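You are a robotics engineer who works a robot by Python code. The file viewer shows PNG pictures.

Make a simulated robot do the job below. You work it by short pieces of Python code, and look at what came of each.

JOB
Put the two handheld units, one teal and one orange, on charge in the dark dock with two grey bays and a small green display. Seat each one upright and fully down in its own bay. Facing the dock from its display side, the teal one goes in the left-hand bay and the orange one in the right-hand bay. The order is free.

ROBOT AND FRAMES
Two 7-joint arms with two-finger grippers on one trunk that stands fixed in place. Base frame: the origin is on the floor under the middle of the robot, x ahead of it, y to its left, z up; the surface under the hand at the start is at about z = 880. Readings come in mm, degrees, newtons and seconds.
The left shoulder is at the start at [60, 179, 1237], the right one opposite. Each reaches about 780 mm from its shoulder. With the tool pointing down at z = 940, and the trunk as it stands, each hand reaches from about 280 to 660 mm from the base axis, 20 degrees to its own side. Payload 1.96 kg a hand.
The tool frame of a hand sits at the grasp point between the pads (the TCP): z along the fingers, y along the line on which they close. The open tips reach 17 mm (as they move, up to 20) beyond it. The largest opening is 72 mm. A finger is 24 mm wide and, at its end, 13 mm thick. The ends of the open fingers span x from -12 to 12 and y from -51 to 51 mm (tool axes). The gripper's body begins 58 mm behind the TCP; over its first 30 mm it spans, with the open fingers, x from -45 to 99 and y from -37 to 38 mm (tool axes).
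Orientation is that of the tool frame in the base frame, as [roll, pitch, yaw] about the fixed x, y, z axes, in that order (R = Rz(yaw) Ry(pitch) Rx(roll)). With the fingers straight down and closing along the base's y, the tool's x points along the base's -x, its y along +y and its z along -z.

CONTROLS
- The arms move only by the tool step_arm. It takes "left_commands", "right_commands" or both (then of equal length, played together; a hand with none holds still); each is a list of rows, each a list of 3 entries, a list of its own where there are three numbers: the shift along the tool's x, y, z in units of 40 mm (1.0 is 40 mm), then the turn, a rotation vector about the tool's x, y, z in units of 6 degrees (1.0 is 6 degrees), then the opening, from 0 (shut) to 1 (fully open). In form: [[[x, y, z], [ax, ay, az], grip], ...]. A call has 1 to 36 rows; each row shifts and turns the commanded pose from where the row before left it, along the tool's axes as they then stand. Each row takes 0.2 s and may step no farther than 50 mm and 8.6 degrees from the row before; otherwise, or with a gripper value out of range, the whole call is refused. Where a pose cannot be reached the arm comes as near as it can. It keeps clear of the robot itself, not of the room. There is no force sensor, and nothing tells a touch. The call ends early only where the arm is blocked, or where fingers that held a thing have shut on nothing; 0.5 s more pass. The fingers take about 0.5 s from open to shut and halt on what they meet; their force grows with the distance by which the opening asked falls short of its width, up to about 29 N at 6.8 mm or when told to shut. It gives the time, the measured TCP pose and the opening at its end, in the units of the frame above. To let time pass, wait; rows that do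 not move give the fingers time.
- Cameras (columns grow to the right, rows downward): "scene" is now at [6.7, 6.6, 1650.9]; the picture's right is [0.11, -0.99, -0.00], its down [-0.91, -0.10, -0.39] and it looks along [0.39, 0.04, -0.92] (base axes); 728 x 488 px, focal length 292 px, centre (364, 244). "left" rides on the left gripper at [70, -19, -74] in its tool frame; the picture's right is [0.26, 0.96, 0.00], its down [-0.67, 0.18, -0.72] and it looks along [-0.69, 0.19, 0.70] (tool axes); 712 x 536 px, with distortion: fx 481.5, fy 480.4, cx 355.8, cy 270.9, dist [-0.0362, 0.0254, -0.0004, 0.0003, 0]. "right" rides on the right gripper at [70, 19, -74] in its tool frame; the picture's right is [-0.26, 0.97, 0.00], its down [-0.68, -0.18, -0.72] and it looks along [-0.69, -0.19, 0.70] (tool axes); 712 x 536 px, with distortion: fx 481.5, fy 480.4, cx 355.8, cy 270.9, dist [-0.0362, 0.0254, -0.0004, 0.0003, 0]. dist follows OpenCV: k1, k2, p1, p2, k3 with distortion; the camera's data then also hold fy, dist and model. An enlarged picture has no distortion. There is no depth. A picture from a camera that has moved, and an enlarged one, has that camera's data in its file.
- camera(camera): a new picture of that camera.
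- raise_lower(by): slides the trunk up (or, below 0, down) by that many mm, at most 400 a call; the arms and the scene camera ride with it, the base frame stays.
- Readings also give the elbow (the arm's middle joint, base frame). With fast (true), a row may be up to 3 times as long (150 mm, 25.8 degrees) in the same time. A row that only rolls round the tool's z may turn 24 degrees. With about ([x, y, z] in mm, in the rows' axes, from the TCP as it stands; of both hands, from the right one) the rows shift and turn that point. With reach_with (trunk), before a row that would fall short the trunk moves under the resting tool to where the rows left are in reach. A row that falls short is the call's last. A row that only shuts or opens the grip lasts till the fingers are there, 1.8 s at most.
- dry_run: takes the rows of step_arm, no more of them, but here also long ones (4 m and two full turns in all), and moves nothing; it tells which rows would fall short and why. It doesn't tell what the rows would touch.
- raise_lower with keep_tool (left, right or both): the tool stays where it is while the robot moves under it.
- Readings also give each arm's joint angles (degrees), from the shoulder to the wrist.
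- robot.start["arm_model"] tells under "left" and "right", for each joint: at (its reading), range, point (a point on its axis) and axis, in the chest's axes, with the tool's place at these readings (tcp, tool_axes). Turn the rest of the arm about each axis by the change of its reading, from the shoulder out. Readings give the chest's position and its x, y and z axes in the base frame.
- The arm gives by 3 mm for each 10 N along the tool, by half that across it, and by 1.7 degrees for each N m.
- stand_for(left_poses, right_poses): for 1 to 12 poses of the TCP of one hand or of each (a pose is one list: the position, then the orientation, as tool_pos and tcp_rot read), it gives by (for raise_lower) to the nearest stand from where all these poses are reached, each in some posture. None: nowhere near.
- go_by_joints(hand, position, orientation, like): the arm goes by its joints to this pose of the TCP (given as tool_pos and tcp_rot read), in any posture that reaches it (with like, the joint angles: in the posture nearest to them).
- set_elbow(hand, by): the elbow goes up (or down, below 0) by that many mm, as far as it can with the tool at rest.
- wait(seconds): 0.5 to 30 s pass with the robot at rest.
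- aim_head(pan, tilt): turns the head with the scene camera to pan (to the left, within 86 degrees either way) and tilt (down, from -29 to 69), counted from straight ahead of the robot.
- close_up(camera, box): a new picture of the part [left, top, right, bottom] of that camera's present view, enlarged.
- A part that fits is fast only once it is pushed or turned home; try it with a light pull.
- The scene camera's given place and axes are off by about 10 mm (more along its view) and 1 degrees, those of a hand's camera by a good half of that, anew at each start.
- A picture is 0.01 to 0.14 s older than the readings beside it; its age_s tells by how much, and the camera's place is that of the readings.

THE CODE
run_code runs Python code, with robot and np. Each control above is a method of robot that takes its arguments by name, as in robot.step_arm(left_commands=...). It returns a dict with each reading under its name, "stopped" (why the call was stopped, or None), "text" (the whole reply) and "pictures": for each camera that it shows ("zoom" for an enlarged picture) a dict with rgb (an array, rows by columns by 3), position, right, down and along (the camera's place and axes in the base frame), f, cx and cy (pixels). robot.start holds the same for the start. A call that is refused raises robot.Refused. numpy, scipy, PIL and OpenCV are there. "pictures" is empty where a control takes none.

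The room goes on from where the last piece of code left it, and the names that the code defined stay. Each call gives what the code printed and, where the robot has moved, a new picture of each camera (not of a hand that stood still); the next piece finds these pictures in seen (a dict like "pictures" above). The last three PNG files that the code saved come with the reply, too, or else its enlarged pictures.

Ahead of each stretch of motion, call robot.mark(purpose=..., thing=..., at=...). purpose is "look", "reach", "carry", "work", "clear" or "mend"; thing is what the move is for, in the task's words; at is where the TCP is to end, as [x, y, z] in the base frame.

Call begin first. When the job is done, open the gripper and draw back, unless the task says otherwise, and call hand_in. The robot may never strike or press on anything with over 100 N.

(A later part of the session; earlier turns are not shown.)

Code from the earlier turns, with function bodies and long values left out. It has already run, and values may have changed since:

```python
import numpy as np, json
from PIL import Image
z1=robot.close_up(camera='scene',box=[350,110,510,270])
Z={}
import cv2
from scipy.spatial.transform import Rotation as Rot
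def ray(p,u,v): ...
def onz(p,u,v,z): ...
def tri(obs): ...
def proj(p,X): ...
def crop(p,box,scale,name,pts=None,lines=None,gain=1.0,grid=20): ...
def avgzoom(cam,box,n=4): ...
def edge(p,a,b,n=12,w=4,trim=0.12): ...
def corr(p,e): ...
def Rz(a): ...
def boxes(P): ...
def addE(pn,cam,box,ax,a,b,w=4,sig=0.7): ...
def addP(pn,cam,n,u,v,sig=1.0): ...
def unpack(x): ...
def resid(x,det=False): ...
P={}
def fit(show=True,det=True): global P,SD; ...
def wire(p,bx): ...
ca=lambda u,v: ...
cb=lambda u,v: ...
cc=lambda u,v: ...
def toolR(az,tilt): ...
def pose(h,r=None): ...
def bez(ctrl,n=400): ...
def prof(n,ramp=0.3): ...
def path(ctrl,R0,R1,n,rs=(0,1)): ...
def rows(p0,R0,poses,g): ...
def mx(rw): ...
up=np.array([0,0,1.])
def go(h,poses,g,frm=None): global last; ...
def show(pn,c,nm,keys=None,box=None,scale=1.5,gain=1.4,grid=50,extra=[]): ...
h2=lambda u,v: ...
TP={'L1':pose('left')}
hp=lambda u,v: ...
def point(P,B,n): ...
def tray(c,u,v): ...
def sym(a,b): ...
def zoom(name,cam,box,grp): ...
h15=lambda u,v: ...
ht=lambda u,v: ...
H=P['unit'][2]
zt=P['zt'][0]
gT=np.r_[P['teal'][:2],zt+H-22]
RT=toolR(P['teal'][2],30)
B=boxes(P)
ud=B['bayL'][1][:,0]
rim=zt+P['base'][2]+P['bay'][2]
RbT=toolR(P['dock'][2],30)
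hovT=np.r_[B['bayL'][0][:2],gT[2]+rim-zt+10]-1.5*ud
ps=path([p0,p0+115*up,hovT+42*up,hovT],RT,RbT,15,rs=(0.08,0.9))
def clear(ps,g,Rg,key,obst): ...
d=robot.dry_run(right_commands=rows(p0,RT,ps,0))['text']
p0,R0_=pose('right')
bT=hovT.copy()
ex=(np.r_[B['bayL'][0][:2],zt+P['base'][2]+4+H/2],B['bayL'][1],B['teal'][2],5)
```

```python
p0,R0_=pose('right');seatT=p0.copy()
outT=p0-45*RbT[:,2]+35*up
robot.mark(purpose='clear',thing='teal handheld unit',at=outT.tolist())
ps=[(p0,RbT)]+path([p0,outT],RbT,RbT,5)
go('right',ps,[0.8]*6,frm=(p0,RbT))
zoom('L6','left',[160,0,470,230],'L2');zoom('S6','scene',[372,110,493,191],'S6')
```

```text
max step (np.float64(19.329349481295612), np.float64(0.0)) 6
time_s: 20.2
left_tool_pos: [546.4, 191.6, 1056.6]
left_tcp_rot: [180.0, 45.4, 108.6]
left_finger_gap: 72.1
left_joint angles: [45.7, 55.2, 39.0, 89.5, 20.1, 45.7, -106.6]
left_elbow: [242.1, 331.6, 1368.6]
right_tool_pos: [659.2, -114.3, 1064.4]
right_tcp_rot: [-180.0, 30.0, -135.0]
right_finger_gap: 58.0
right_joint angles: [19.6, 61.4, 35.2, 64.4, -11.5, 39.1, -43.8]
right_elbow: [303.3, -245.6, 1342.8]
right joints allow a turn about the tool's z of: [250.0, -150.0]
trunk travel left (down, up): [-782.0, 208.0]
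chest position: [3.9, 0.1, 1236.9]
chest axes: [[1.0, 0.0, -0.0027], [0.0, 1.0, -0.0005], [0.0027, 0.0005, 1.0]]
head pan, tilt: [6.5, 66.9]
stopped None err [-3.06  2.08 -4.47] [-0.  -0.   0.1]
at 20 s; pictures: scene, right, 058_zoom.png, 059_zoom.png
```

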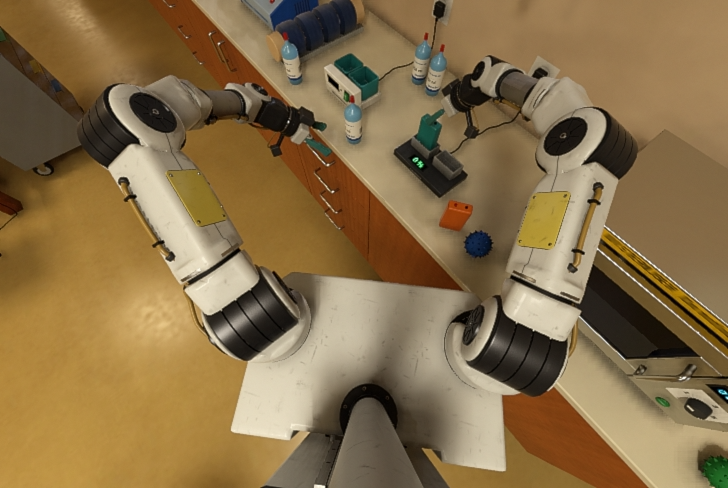

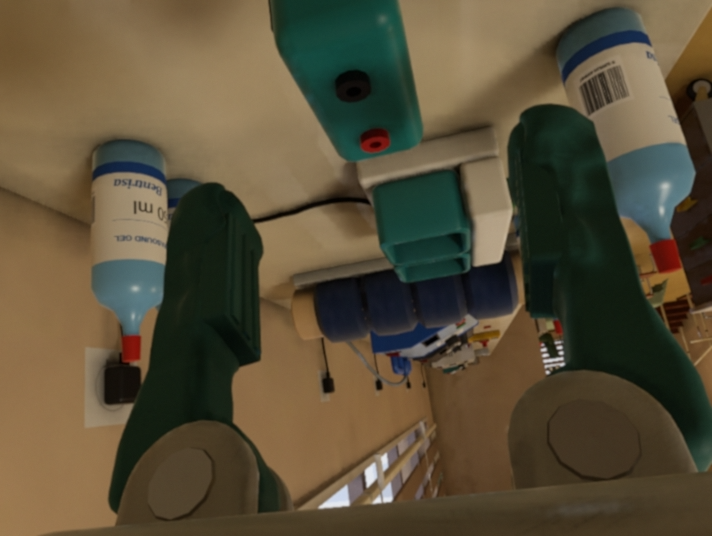

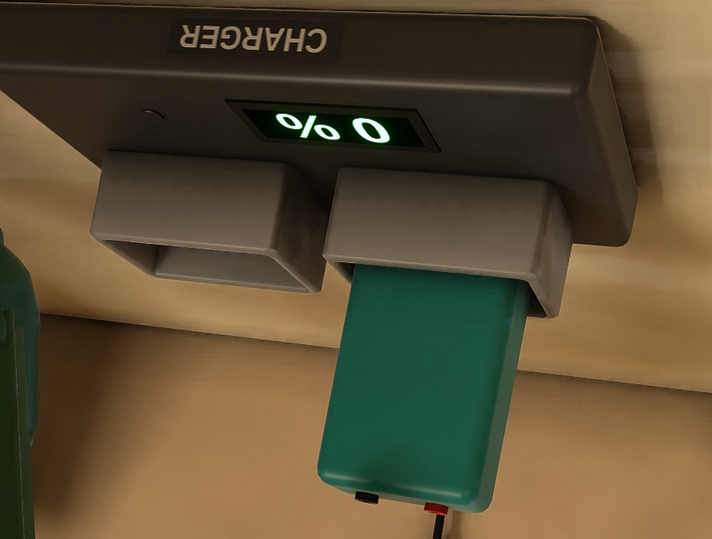

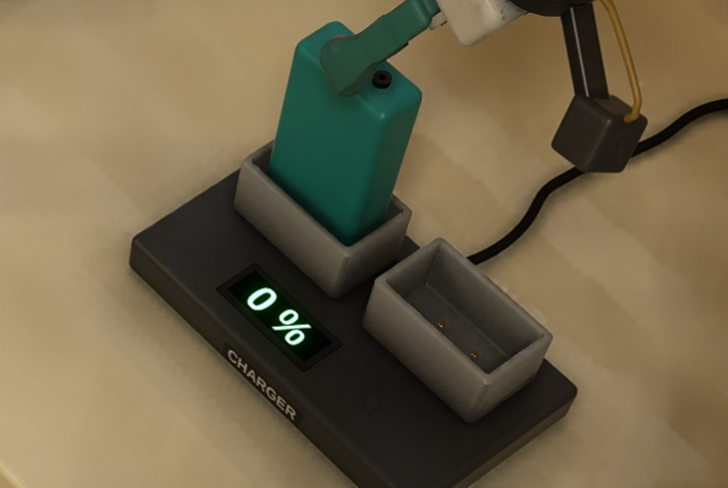

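```python
def path2(c,R0,R1,n,r0,r1,ramp=0.25,rramp=0.15):
    s=np.r_[0,np.cumsum(np.linalg.norm(np.diff(c,axis=0),axis=1))]+np.arange(len(c))*1e-9;s/=s[-1]
    rv=Rot.from_matrix(R0.T@R1).as_rotvec();w=np.r_[np.zeros(r0),prof(r1-r0,rramp),np.ones(n-r1)]
    return [(np.array([np.interp(u,s,c[:,i]) for i in range(3)]),R0@Rot.from_rotvec(rv*ww).as_matrix()) for u,ww in zip(prof(n,ramp),w)]
B=boxes(P);B['tealS']=(np.r_[B['bayL'][0][:2],zt+29.5+H/2+1.5],B['bayL'][1],B['teal'][2]+[0,0,1.5],5)
gO=np.r_[P['orange'][:2],gT[2]];RO=toolR(P['orange'][2]-180,25);RbO=toolR(P['dock'][2],25)
p0=outT+np.array([-1,0.9,-4.1]);pre=gO-55*RO[:,2]
c=np.r_[bez([p0,p0+np.array([-45,-25,35]),pre-95*RO[:,2],pre]),bez([pre,gO],50)]
ps=path2(c,RbT,RO,26,0,20)
hand=np.array([[x,y,z] for x in(-12,12) for y in(-46,-29,29,46) for z in(20,0,-20)]+[[x,y,-58] for x in(-45,0,99) for y in(-38,0,38)]+[[99,y,-95] for y in (0,38)],float)
for p,R in ps:
    w=hand@R.T+p;print(p,[round(float(np.linalg.norm(np.maximum(np.abs((w-B[o][0])@B[o][1])-B[o][2],0),axis=1).min()),1) for o in ('tealS','orange')])
rw=rows(p0,RbT,ps,0.8);print(mx(rw))
hovO=np.r_[B['bayR'][0][:2],hovT[2]]
d=robot.dry_run(right_commands=rows(p0,RbT,ps+[(gO+90*up,RO),(hovO,RbO),(hovO-44*up,RbO)],0.8))['text'];print(d)
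```

```text
[ 659.87 -116.22 1065.81] [25.4, 134.3]
[ 655.52 -118.18 1068.63] [27.0, 129.1]
[ 647.96 -120.77 1072.5 ] [32.0, 124.3]
[ 637.34 -123.44 1076.62] [42.0, 122.0]
[ 624.24 -125.87 1080.38] [49.6, 118.9]
[ 609.5  -127.93 1083.42] [57.5, 114.2]
[ 594.11 -129.64 1085.58] [63.1, 106.8]
[ 578.59 -131.08 1086.86] [69.9, 104.6]
[ 563.01 -132.38 1087.34] [76.6, 107.3]
[ 547.42 -133.62 1087.01] [82.5, 111.9]
[ 531.87 -134.88 1085.86] [89.8, 97.5]
[ 516.43 -136.25 1083.83] [98.6, 83.7]
[ 501.16 -137.81 1080.82] [108.9, 72.6]
[ 486.2  -139.67 1076.67] [120.6, 64.8]
[ 471.74 -141.96 1071.19] [133.5, 59.4]
[ 458.11 -144.84 1064.1 ] [146.3, 52.5]
[ 445.85 -148.5  1055.13] [157.5, 44.4]
[ 435.8  -153.1  1044.11] [167.9, 33.8]
[ 428.88 -158.65 1031.27] [173.9, 23.6]
[ 425.6  -164.91 1017.36] [173.2, 15.5]
[ 424.55 -171.24 1003.6 ] [172.2, 14.1]
[ 423.61 -177.02  991.04] [171.6, 14.1]
[ 422.82 -181.9   980.43] [171.2, 14.1]
[ 422.22 -185.61  972.38] [171.1, 14.1]
[ 421.85 -187.93  967.35] [171.0, 14.1]
[ 421.72 -188.71  965.64] [171.0, 14.1]
(np.float64(15.640405794272574), np.float64(8.067538571249564))
every row is in reach
at 20 s; pictures: scene
```

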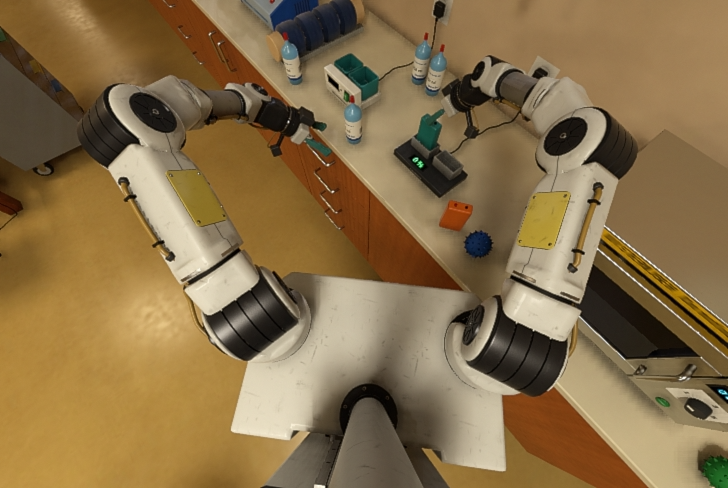

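```python
robot.mark(purpose='reach',thing='orange handheld unit',at=gO.tolist())
go('right',ps+[ps[-1]]*2,[0.8]*len(ps)+[0,0],frm=(p0,RbT))
TP['G2']=pose('right')
zoom('R7','right',[100,0,620,400],'R7');zoom('S7','scene',[400,170,521,251],'S7')
show('R7','R','a.png',['orange']);show('S7','S','b.png',['orange','base'])
```

```text
max step (np.float64(15.640405794272574), np.float64(8.067538571249564)) 28
time_s: 27.0
left_tool_pos: [546.4, 192.1, 1056.5]
left_tcp_rot: [180.0, 45.5, 108.5]
left_finger_gap: 72.1
left_joint angles: [45.6, 55.2, 38.9, 89.4, 20.1, 45.8, -106.5]
left_elbow: [241.2, 333.2, 1369.3]
right_tool_pos: [423.5, -186.8, 964.0]
right_tcp_rot: [179.8, 25.2, 80.6]
right_finger_gap: 29.8
right_joint angles: [-40.9, 51.5, -34.2, 110.3, 6.0, 34.6, 109.5]
right_elbow: [244.7, -43.6, 1381.6]
right joints allow a turn about the tool's z of: [100.0, -330.0]
trunk travel left (down, up): [-782.0, 208.0]
chest position: [3.8, 0.5, 1235.9]
chest axes: [[1.0, 0.0, -0.0023], [0.0, 1.0, -0.0009], [0.0023, 0.0009, 1.0]]
head pan, tilt: [6.5, 66.9]
stopped None err [ 1.78  1.91 -1.64] [-0.23 -0.15 -0.13]
at 27 s; pictures: scene, right, a.png, b.png
```

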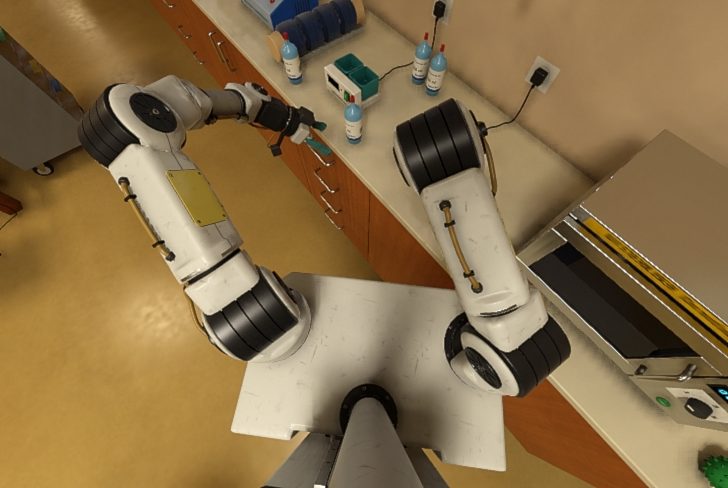

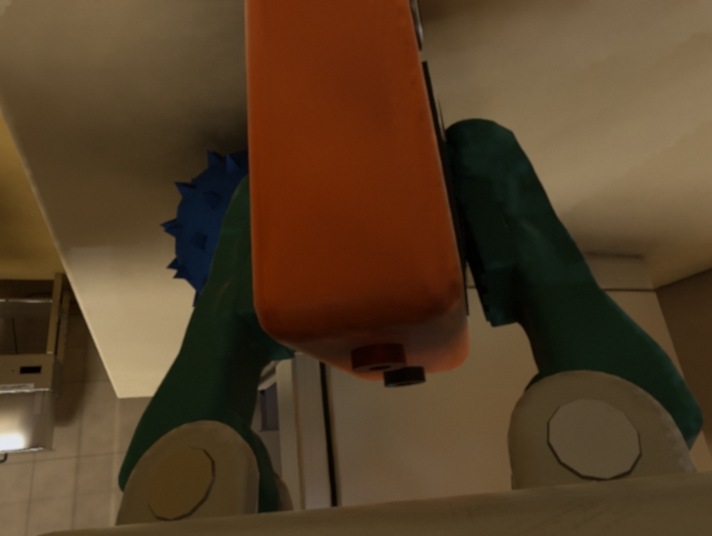

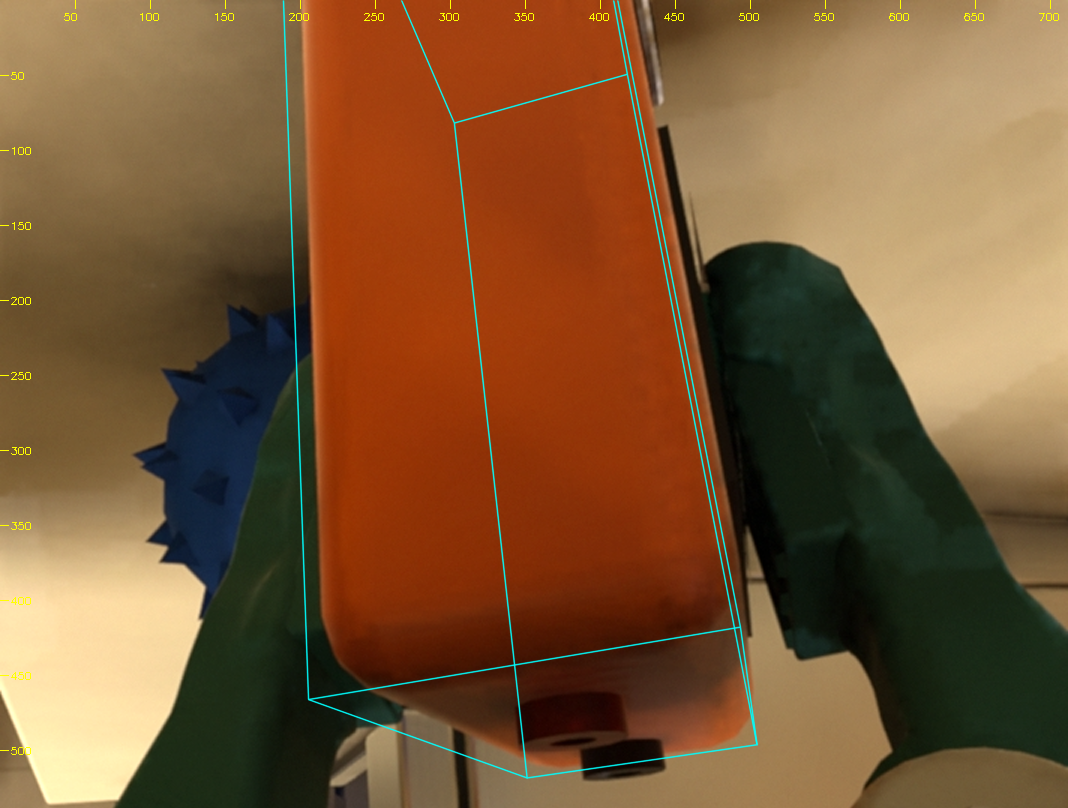

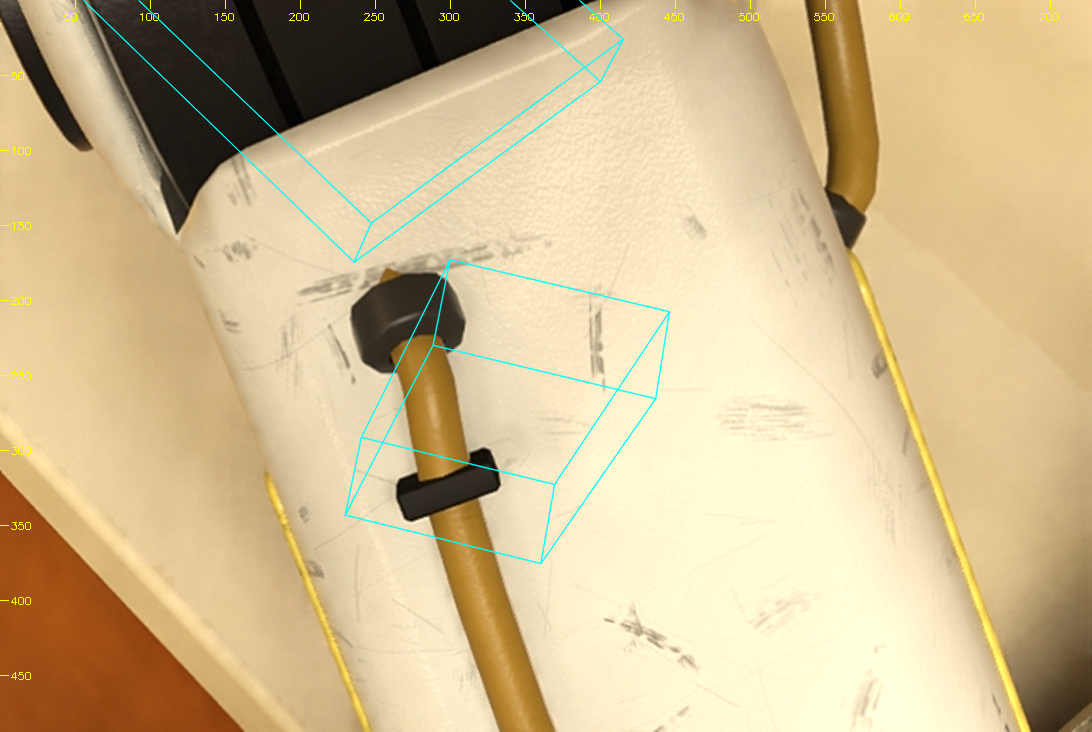

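```python
p0=gO+np.array([0.9,1.0,-1.5]);g2=TP['G2'][0]
hovO=np.r_[B['bayR'][0][:2],p0[2]+rim-zt+10]-2.0*ud
c=bez([p0,p0+120*up,hovO+40*up-15*ud,hovO])
ps=path2(c,RO,RbO,24,2,22,ramp=0.2)
clear(ps[::2],g2,RO,'orange',['base','bayR','bayL','tealS'])
d=robot.dry_run(right_commands=rows(p0,RO,ps,0))['text'];print(d)
if 'every row' in d:
    robot.mark(purpose='carry',thing='orange handheld unit to the right-hand bay',at=(hovO-41*up).tolist())
    go('right',ps,0,frm=(p0,RO))
    zoom('L8','left',[170,30,430,260],'L2');zoom('S8','scene',[385,110,506,191],'S8')
    ex=(np.r_[B['bayR'][0][:2],rim+10+H/2],B['bayL'][1],B['teal'][2],5)
    show('L8','L','a.png',['bayR'],extra=[ex],scale=2);show('S8','S','b.png',['bayR'],extra=[ex],scale=1.5)
```

```text
[ 422.64 -187.71  966.11] [68.4, 126.3, 200.6, 212.6]
[ 423.79 -187.68  980.58] [68.3, 124.5, 199.2, 210.9]
[ 429.88 -187.48 1002.74] [70.6, 119.6, 199.2, 210.7]
[ 442.37 -187.04 1023.33] [69.7, 99.9, 192.4, 203.4]
[ 460.2  -186.33 1039.54] [67.5, 75.9, 170.4, 179.6]
[ 481.48 -185.38 1050.87] [66.1, 54.6, 145.5, 152.8]
[ 504.59 -184.18 1057.77] [69.5, 40.6, 121.6, 126.3]
[ 528.51 -182.73 1060.79] [72.5, 38.2, 99.5, 101.6]
[ 552.59 -180.93 1060.21] [72.0, 36.7, 79.4, 79.4]
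[ 576.19 -178.62 1055.68] [67.4, 32.2, 60.8, 60.3]
[ 596.8  -175.48 1046.13] [57.9, 22.7, 43.1, 45.1]
[ 605.87 -172.52 1035.43] [47.2, 12.0, 31.0, 37.0]
every row is in reach
max step (np.float64(12.086374606432447), np.float64(8.065559648718398)) 24
time_s: 32.2
left_tool_pos: [546.3, 191.3, 1056.6]
left_tcp_rot: [180.0, 45.4, 108.5]
left_finger_gap: 72.1
left_joint angles: [45.7, 55.2, 39.0, 89.5, 20.1, 45.7, -106.6]
left_elbow: [240.3, 333.9, 1369.0]
right_tool_pos: [605.7, -171.6, 1035.7]
right_tcp_rot: [179.8, 25.2, -135.5]
right_finger_gap: 29.8
right_joint angles: [33.3, 58.2, 41.5, 80.9, -23.0, 35.6, -40.3]
right_elbow: [276.2, -292.1, 1357.9]
right joints allow a turn about the tool's z of: [260.0, -150.0]
trunk travel left (down, up): [-782.0, 208.0]
chest position: [3.0, 0.8, 1236.5]
chest axes: [[1.0, 0.0, -0.0027], [0.0, 1.0, -0.0002], [0.0027, 0.0002, 1.0]]
head pan, tilt: [6.5, 66.9]
stopped None err [-0.77  0.44  2.09] [ 0.27 -0.01 -0.32]
at 32 s; pictures: scene, right, a.png, b.png
```

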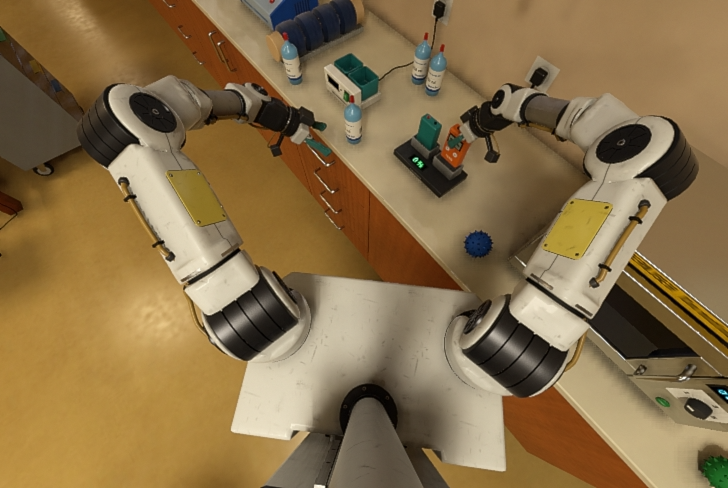

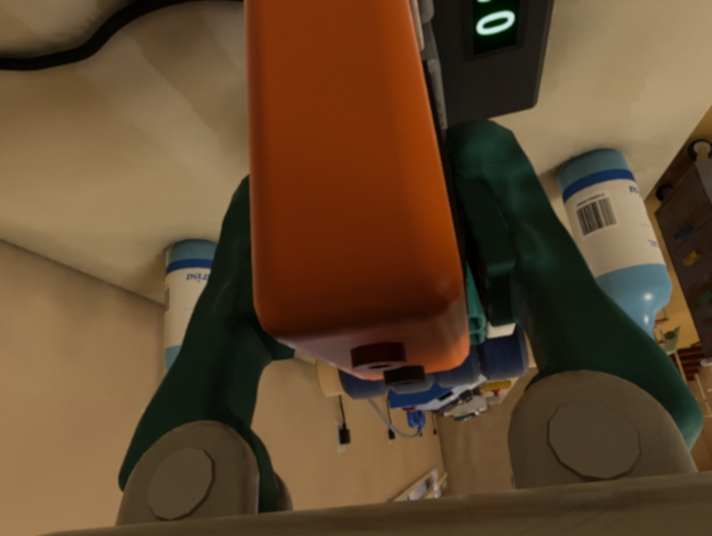

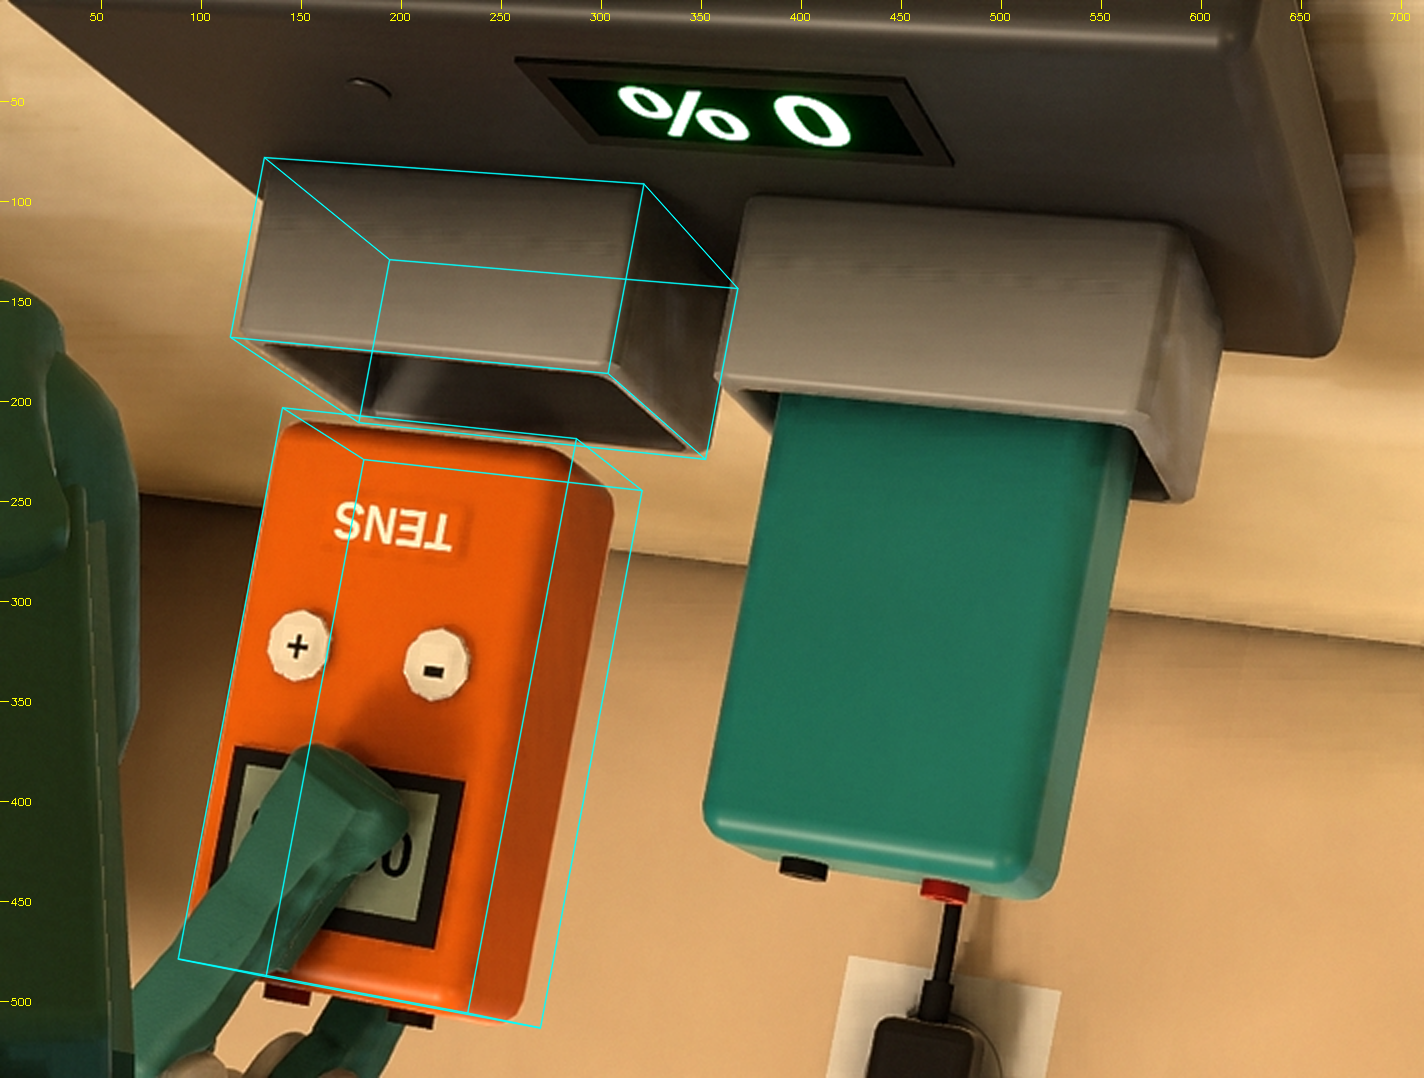

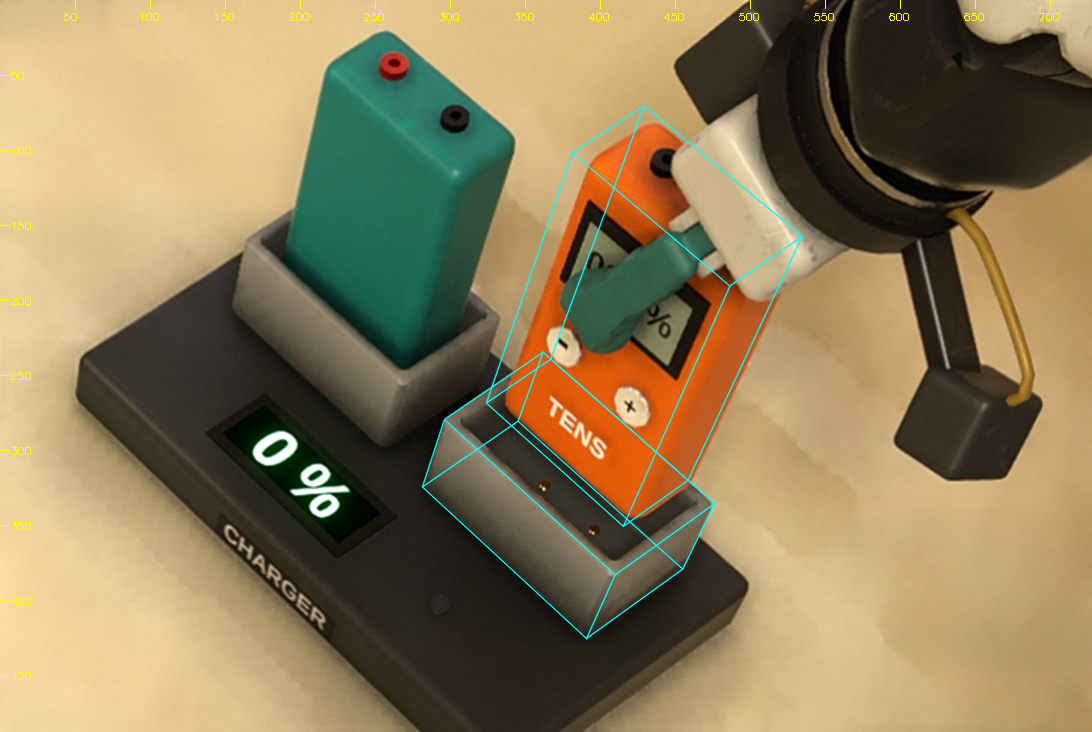

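```python
p0=(pose('right')[0]+hovO)/2;p0[2]=1035.5
bO=p0+2.3*ud;bO[2]=991.7
robot.mark(purpose='carry',thing='orange handheld unit into the right-hand bay',at=bO.tolist())
go('right',path([p0,bO+36*up,bO+24*up,bO],RbO,RbO,7),0,frm=(p0,RbO))
zoom('L9','left',[170,10,430,240],'L2');zoom('S9','scene',[385,110,506,191],'S9')
ex=(np.r_[B['bayR'][0][:2],zt+29.5+H/2],B['bayL'][1],B['teal'][2],5)
show('L9','L','a.png',['bayR'],extra=[ex],scale=2);show('S9','S','b.png',['bayR'],extra=[ex],scale=1.5)
```

```text
max step (np.float64(7.9471281023420515), np.float64(0.0)) 7
time_s: 33.9
left_tool_pos: [544.9, 190.8, 1057.6]
left_tcp_rot: [179.9, 45.4, 108.4]
left_finger_gap: 72.1
left_joint angles: [45.6, 55.3, 38.9, 89.4, 20.1, 45.7, -106.5]
left_elbow: [241.5, 331.4, 1370.0]
right_tool_pos: [606.9, -170.9, 995.1]
right_tcp_rot: [-179.8, 25.1, -135.5]
right_finger_gap: 29.8
right_joint angles: [31.2, 63.5, 39.0, 79.0, -24.2, 31.8, -40.8]
right_elbow: [289.0, -289.3, 1334.8]
right joints allow a turn about the tool's z of: [260.0, -150.0]
trunk travel left (down, up): [-782.0, 208.0]
chest position: [2.1, 1.0, 1238.7]
chest axes: [[1.0, 0.0, -0.0017], [0.0, 1.0, -0.0006], [0.0017, 0.0006, 1.0]]
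head pan, tilt: [6.5, 66.9]
stopped None err [-0.81 -0.71  3.4 ] [-0.06 -0.2  -0.49]
at 34 s; pictures: scene, right, a.png, b.png
```

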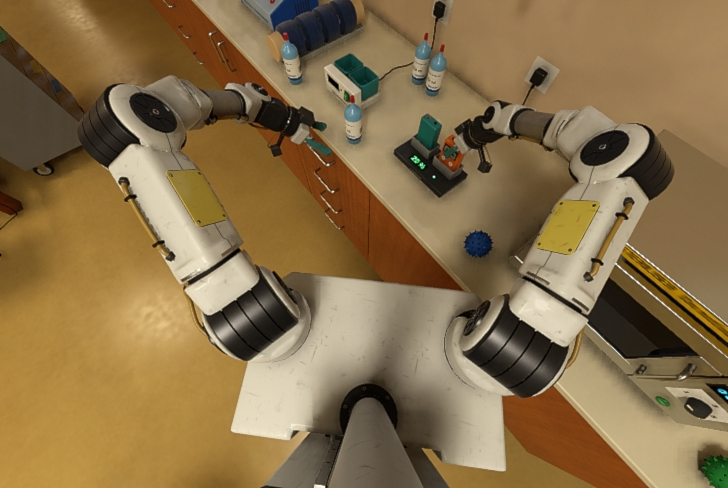

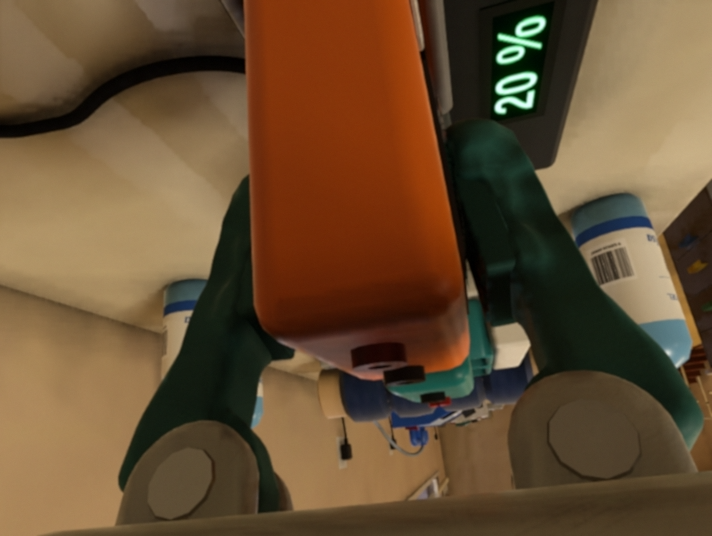

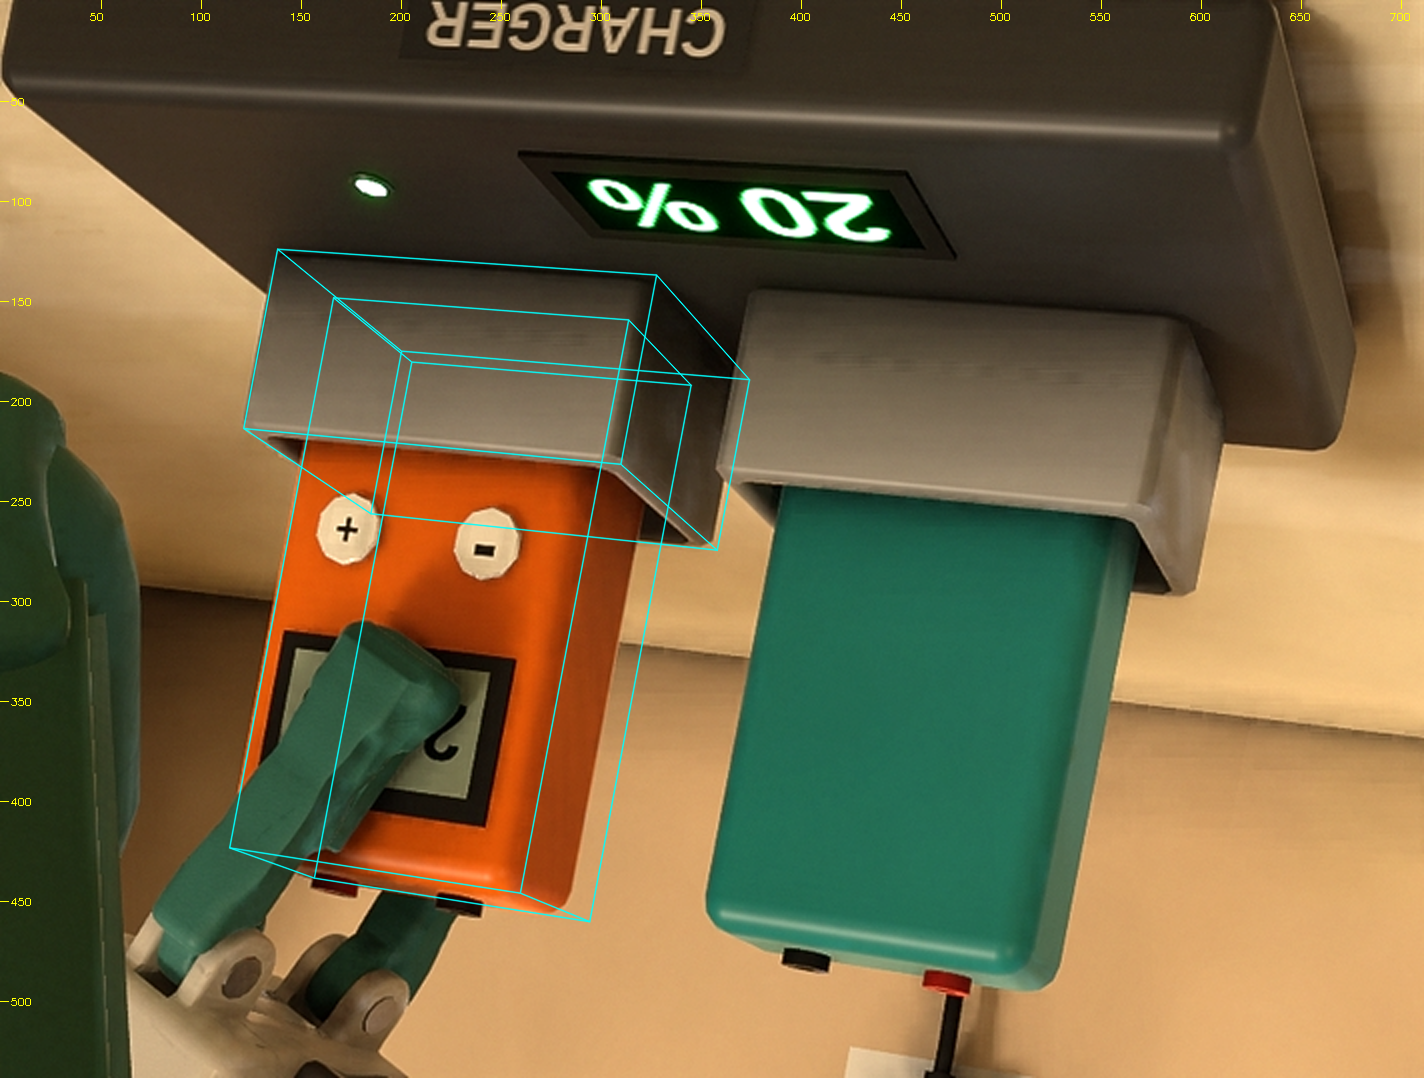

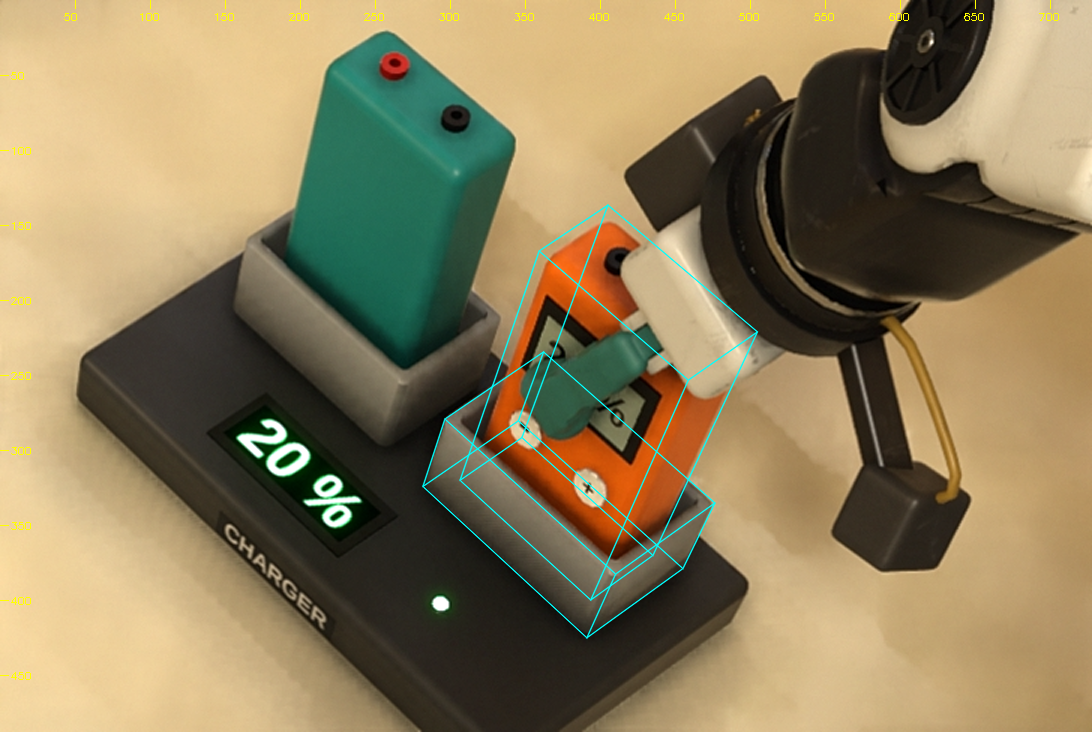

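```python
nd=B['bayL'][1][:,1]
scr=np.array([np.r_[B['bayL'][0][:2],zt+29.5+H-dzz]-15.5*nd+a*ud for dzz,a in ((10,24),(10,-24),(44,-24),(44,24))])
pc=corr(seen['right'],P['R']);pr,Rr=pose('right')
def camat(p,R):
    q=dict(pc);M=R@Rr.T;q['position']=p+M@(pc['position']-pr)
    for k in('right','down','along'):q[k]=M@pc[k]
    return q
for back,rear,dzz,az,tl in ((40,70,100,45,25),(60,80,105,45,25),(50,85,110,35,28),(50,85,100,25,25)):
    e=bO-back*ud-rear*nd+dzz*up;Re=toolR(az,tl)
    ps=path([bO,bO-70*RbO[:,2]+30*up,e],RbO,Re,9,rs=(0.3,1))
    q=camat(e,Re);v=q['position']-scr.mean(0)
    print(e,az,tl,robot.dry_run(right_commands=rows(bO,RbO,ps,0.8))['text'],proj(q,scr).round().tolist(),np.degrees(np.arcsin(-v@nd/np.linalg.norm(v))))
```

```text
[ 628.79 -248.01 1091.7 ] 45 25 every row is in reach [[508.0, 193.0], [514.0, 147.0], [499.0, 89.0], [495.0, 142.0]] 8.723440597766935
[ 621.68 -269.21 1096.7 ] 45 25 every row is in reach [[521.0, 198.0], [529.0, 156.0], [514.0, 101.0], [509.0, 150.0]] 10.065353725063023
[ 632.29 -265.7  1101.7 ] 35 28 every row is in reach [[585.0, 138.0], [589.0, 89.0], [569.0, 29.0], [569.0, 86.0]] 8.241518914989951
[ 632.29 -265.7  1091.7 ] 25 25 every row is in reach [[657.0, 141.0], [652.0, 89.0], [627.0, 26.0], [635.0, 86.0]] 5.512544915525701
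at 34 s; pictures: scene
```

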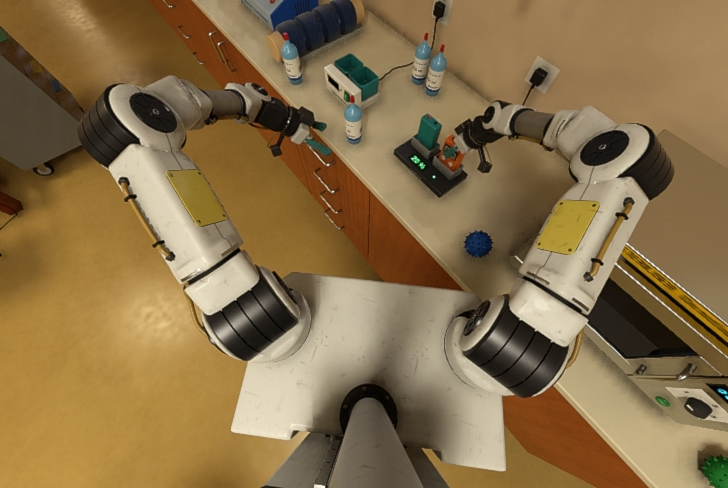

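```python
B['orangeS']=(np.r_[B['bayR'][0][:2],zt+29.5+H/2+1.5],B['bayL'][1],B['teal'][2]+[0,0,1.5],5)
e=bO-58*ud-85*nd+100*up;Re=toolR(49,26)
s0=bO+2*up;s1=s0-35*RbO[:,2]+10*up
c=np.r_[bez([s0,s1],50),bez([s1,s1-40*RbO[:,2]+12*up,e])]
ps=[(s0,RbO)]+path2(c,RbO,Re,10,3,10,ramp=0.3,rramp=0.3)
cl=[float(np.linalg.norm(np.maximum(np.abs((hand@R.T+p-B['orangeS'][0])@B['orangeS'][1])-B['orangeS'][2],0),axis=1).min()) for p,R in ps];print(np.array(cl))
d=robot.dry_run(right_commands=rows(bO,RbO,ps,1))['text'];print(d,proj(camat(e,Re),scr))
if 'every row' in d and min(cl)>10:
    robot.mark(purpose='clear',thing='orange handheld unit',at=e.tolist())
    go('right',ps,1,frm=(bO,RbO))
    q=proj(camat(*pose('right')),scr).mean(0)
    zoom('R10','right',[int(q[0]-80),int(q[1]-60),int(q[0]+80),int(q[1]+60)],'R10')
    zoom('S10','scene',[378,108,499,198],'S10')
    p=corr(Z['R10'],P['R'])
    big=np.array([np.r_[B['bayL'][0][:2],zt+29.5+H-dzz]-15.5*nd+a*ud for dzz,a in ((-15,-55),(-15,55),(65,55),(65,-55))])
    M=cv2.getPerspectiveTransform(proj(p,big).astype(np.float32),np.float32([[0,0],[550,0],[550,400],[0,400]]))
    Image.fromarray(np.clip(cv2.warpPerspective(p['rgb'],M,(550,400),flags=cv2.INTER_CUBIC)*1.8,0,255).astype(np.uint8)).save('a.png')
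    show('R10','R','b.png',[],scale=1.3,gain=1.7,grid=0);show('S10','S','c.png',[],scale=1.5,grid=0)
```

```text
[13.67 13.67 13.67 13.67 14.22 23.79 35.73 44.86 52.1  59.12 62.26]
every row is in reach [[508.51 203.46]
 [521.19 162.86]
 [506.46 107.75]
 [496.5  155.01]]
max step (np.float64(20.95264612713929), np.float64(0.7627125008019395)) 11
time_s: 36.6
left_tool_pos: [545.3, 188.3, 1057.5]
left_tcp_rot: [180.0, 45.3, 108.3]
left_finger_gap: 72.1
left_joint angles: [45.7, 55.2, 39.0, 89.5, 20.1, 45.7, -106.5]
left_elbow: [240.1, 332.3, 1371.8]
right_tool_pos: [626.4, -273.9, 1091.5]
right_tcp_rot: [-180.0, 26.2, -131.1]
right_finger_gap: 71.9
right_joint angles: [41.3, 62.0, 46.5, 63.5, -19.5, 54.1, -57.8]
right_elbow: [266.4, -322.3, 1342.6]
right joints allow a turn about the tool's z of: [250.0, -110.0]
trunk travel left (down, up): [-782.0, 208.0]
chest position: [4.3, -0.4, 1236.5]
chest axes: [[1.0, 0.0, -0.0026], [0.0, 1.0, 0.0], [0.0026, 0.0, 1.0]]
head pan, tilt: [6.5, 66.9]
stopped None err [-0.23 -2.56 -0.2 ] [ 0.15 -0.13 -0.1 ]
at 37 s; pictures: scene, right, a.png, b.png, c.png
```

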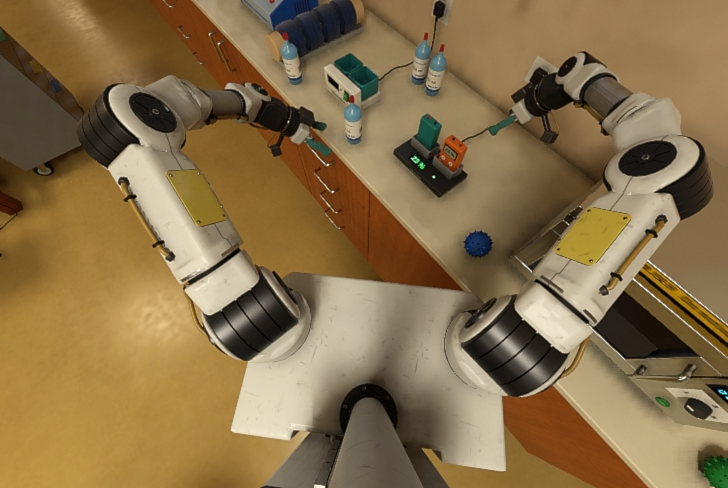

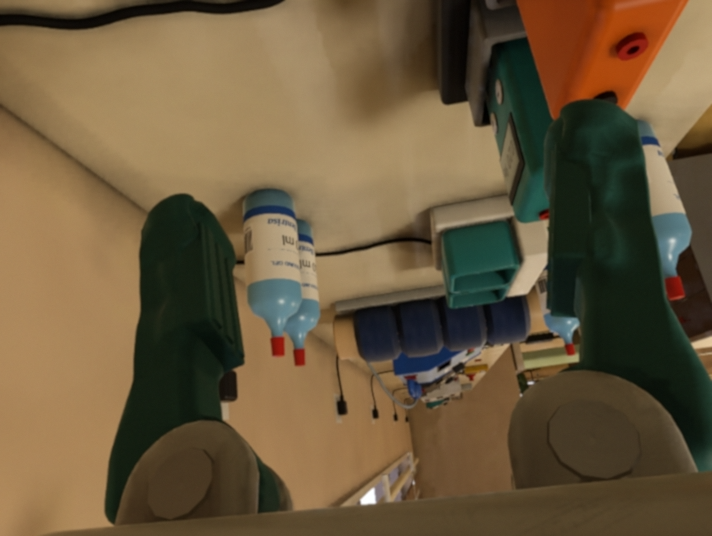

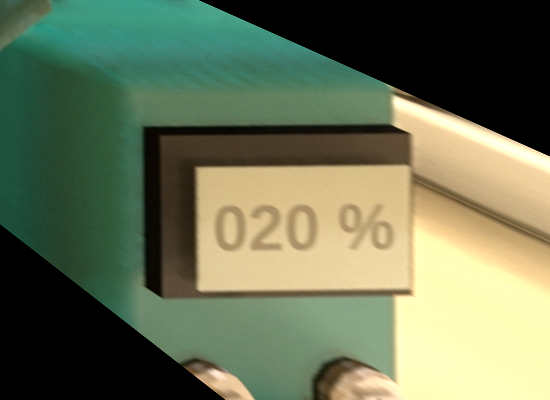

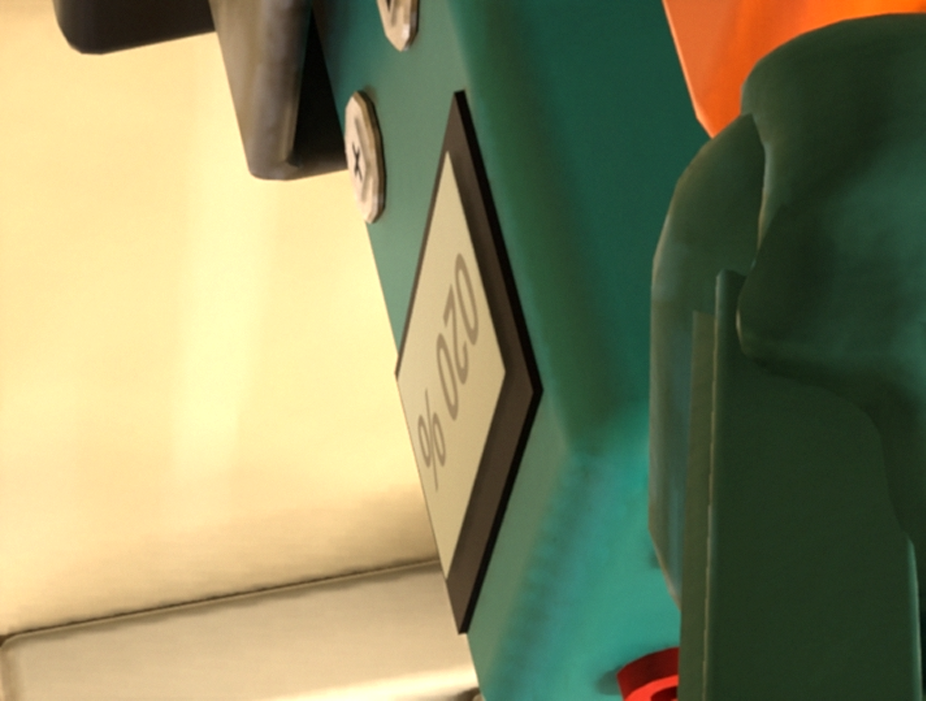

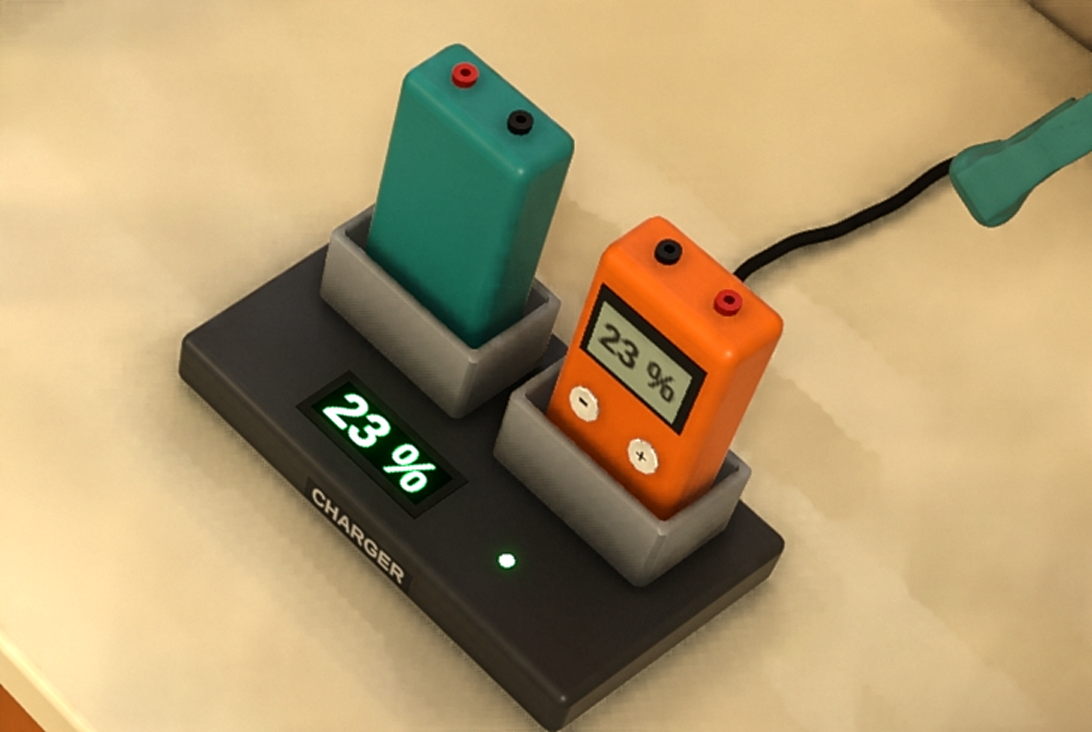

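```python
p=corr(Z['S10'],P['S'])
zj=zt+29.5+H+P['unit'][5]
tj=[onz(p,*h15(465.5,73),zj),onz(p,*h15(521,120),zj)];oj=[onz(p,*h15(669,249),zj),onz(p,*h15(729,300),zj)]
for nm,j,b in(('teal',tj,'bayL'),('orange',oj,'bayR')):
    m=np.mean(j,0);dv=j[0]-j[1];print(nm,m,np.degrees(np.arctan2(dv[1],dv[0])),(m-B[b][0])@B[b][1])
S0=corr(robot.start['pictures']['scene'],P['S']);p1=corr(z1['pictures']['zoom'],P['S'])
print('counter edge',onz(p1,185,232,zt),onz(p1,425,480,zt))
zoom('L11','left',[0,0,480,400],'L2')
def cubeat(tp,c=(80,22,-84.5),s=14.5):
    p,R=tp;A=np.array([[-0.26,0.97,0],[-0.68,-0.18,-0.72],[-0.69,-0.19,0.70]]).T
    return (p+R@np.array(c),R@A,np.ones(3)*s,2)
show('L11','L','a.png',[],extra=[cubeat(pose('right'))],scale=1.5)
show('L5','L','b.png',[],extra=[cubeat((seatT,RbT))],scale=3,box=(0,330,420,536))
show('S5','S','c.png',[],extra=[cubeat((seatT,RbT))],scale=3,box=(330,100,620,380))
```

```text
teal [ 679.34 -100.55 1020.17] 45.20832147763767 [ -0.35  -0.8  100.1 ]
orange [ 606.86 -171.9  1020.17] 45.11447171745054 [ -1.62  -0.18 100.1 ]
counter edge [531.27  55.07 878.22] [ 289.63 -191.05  878.22]
at 37 s; pictures: a.png, b.png, c.png
```

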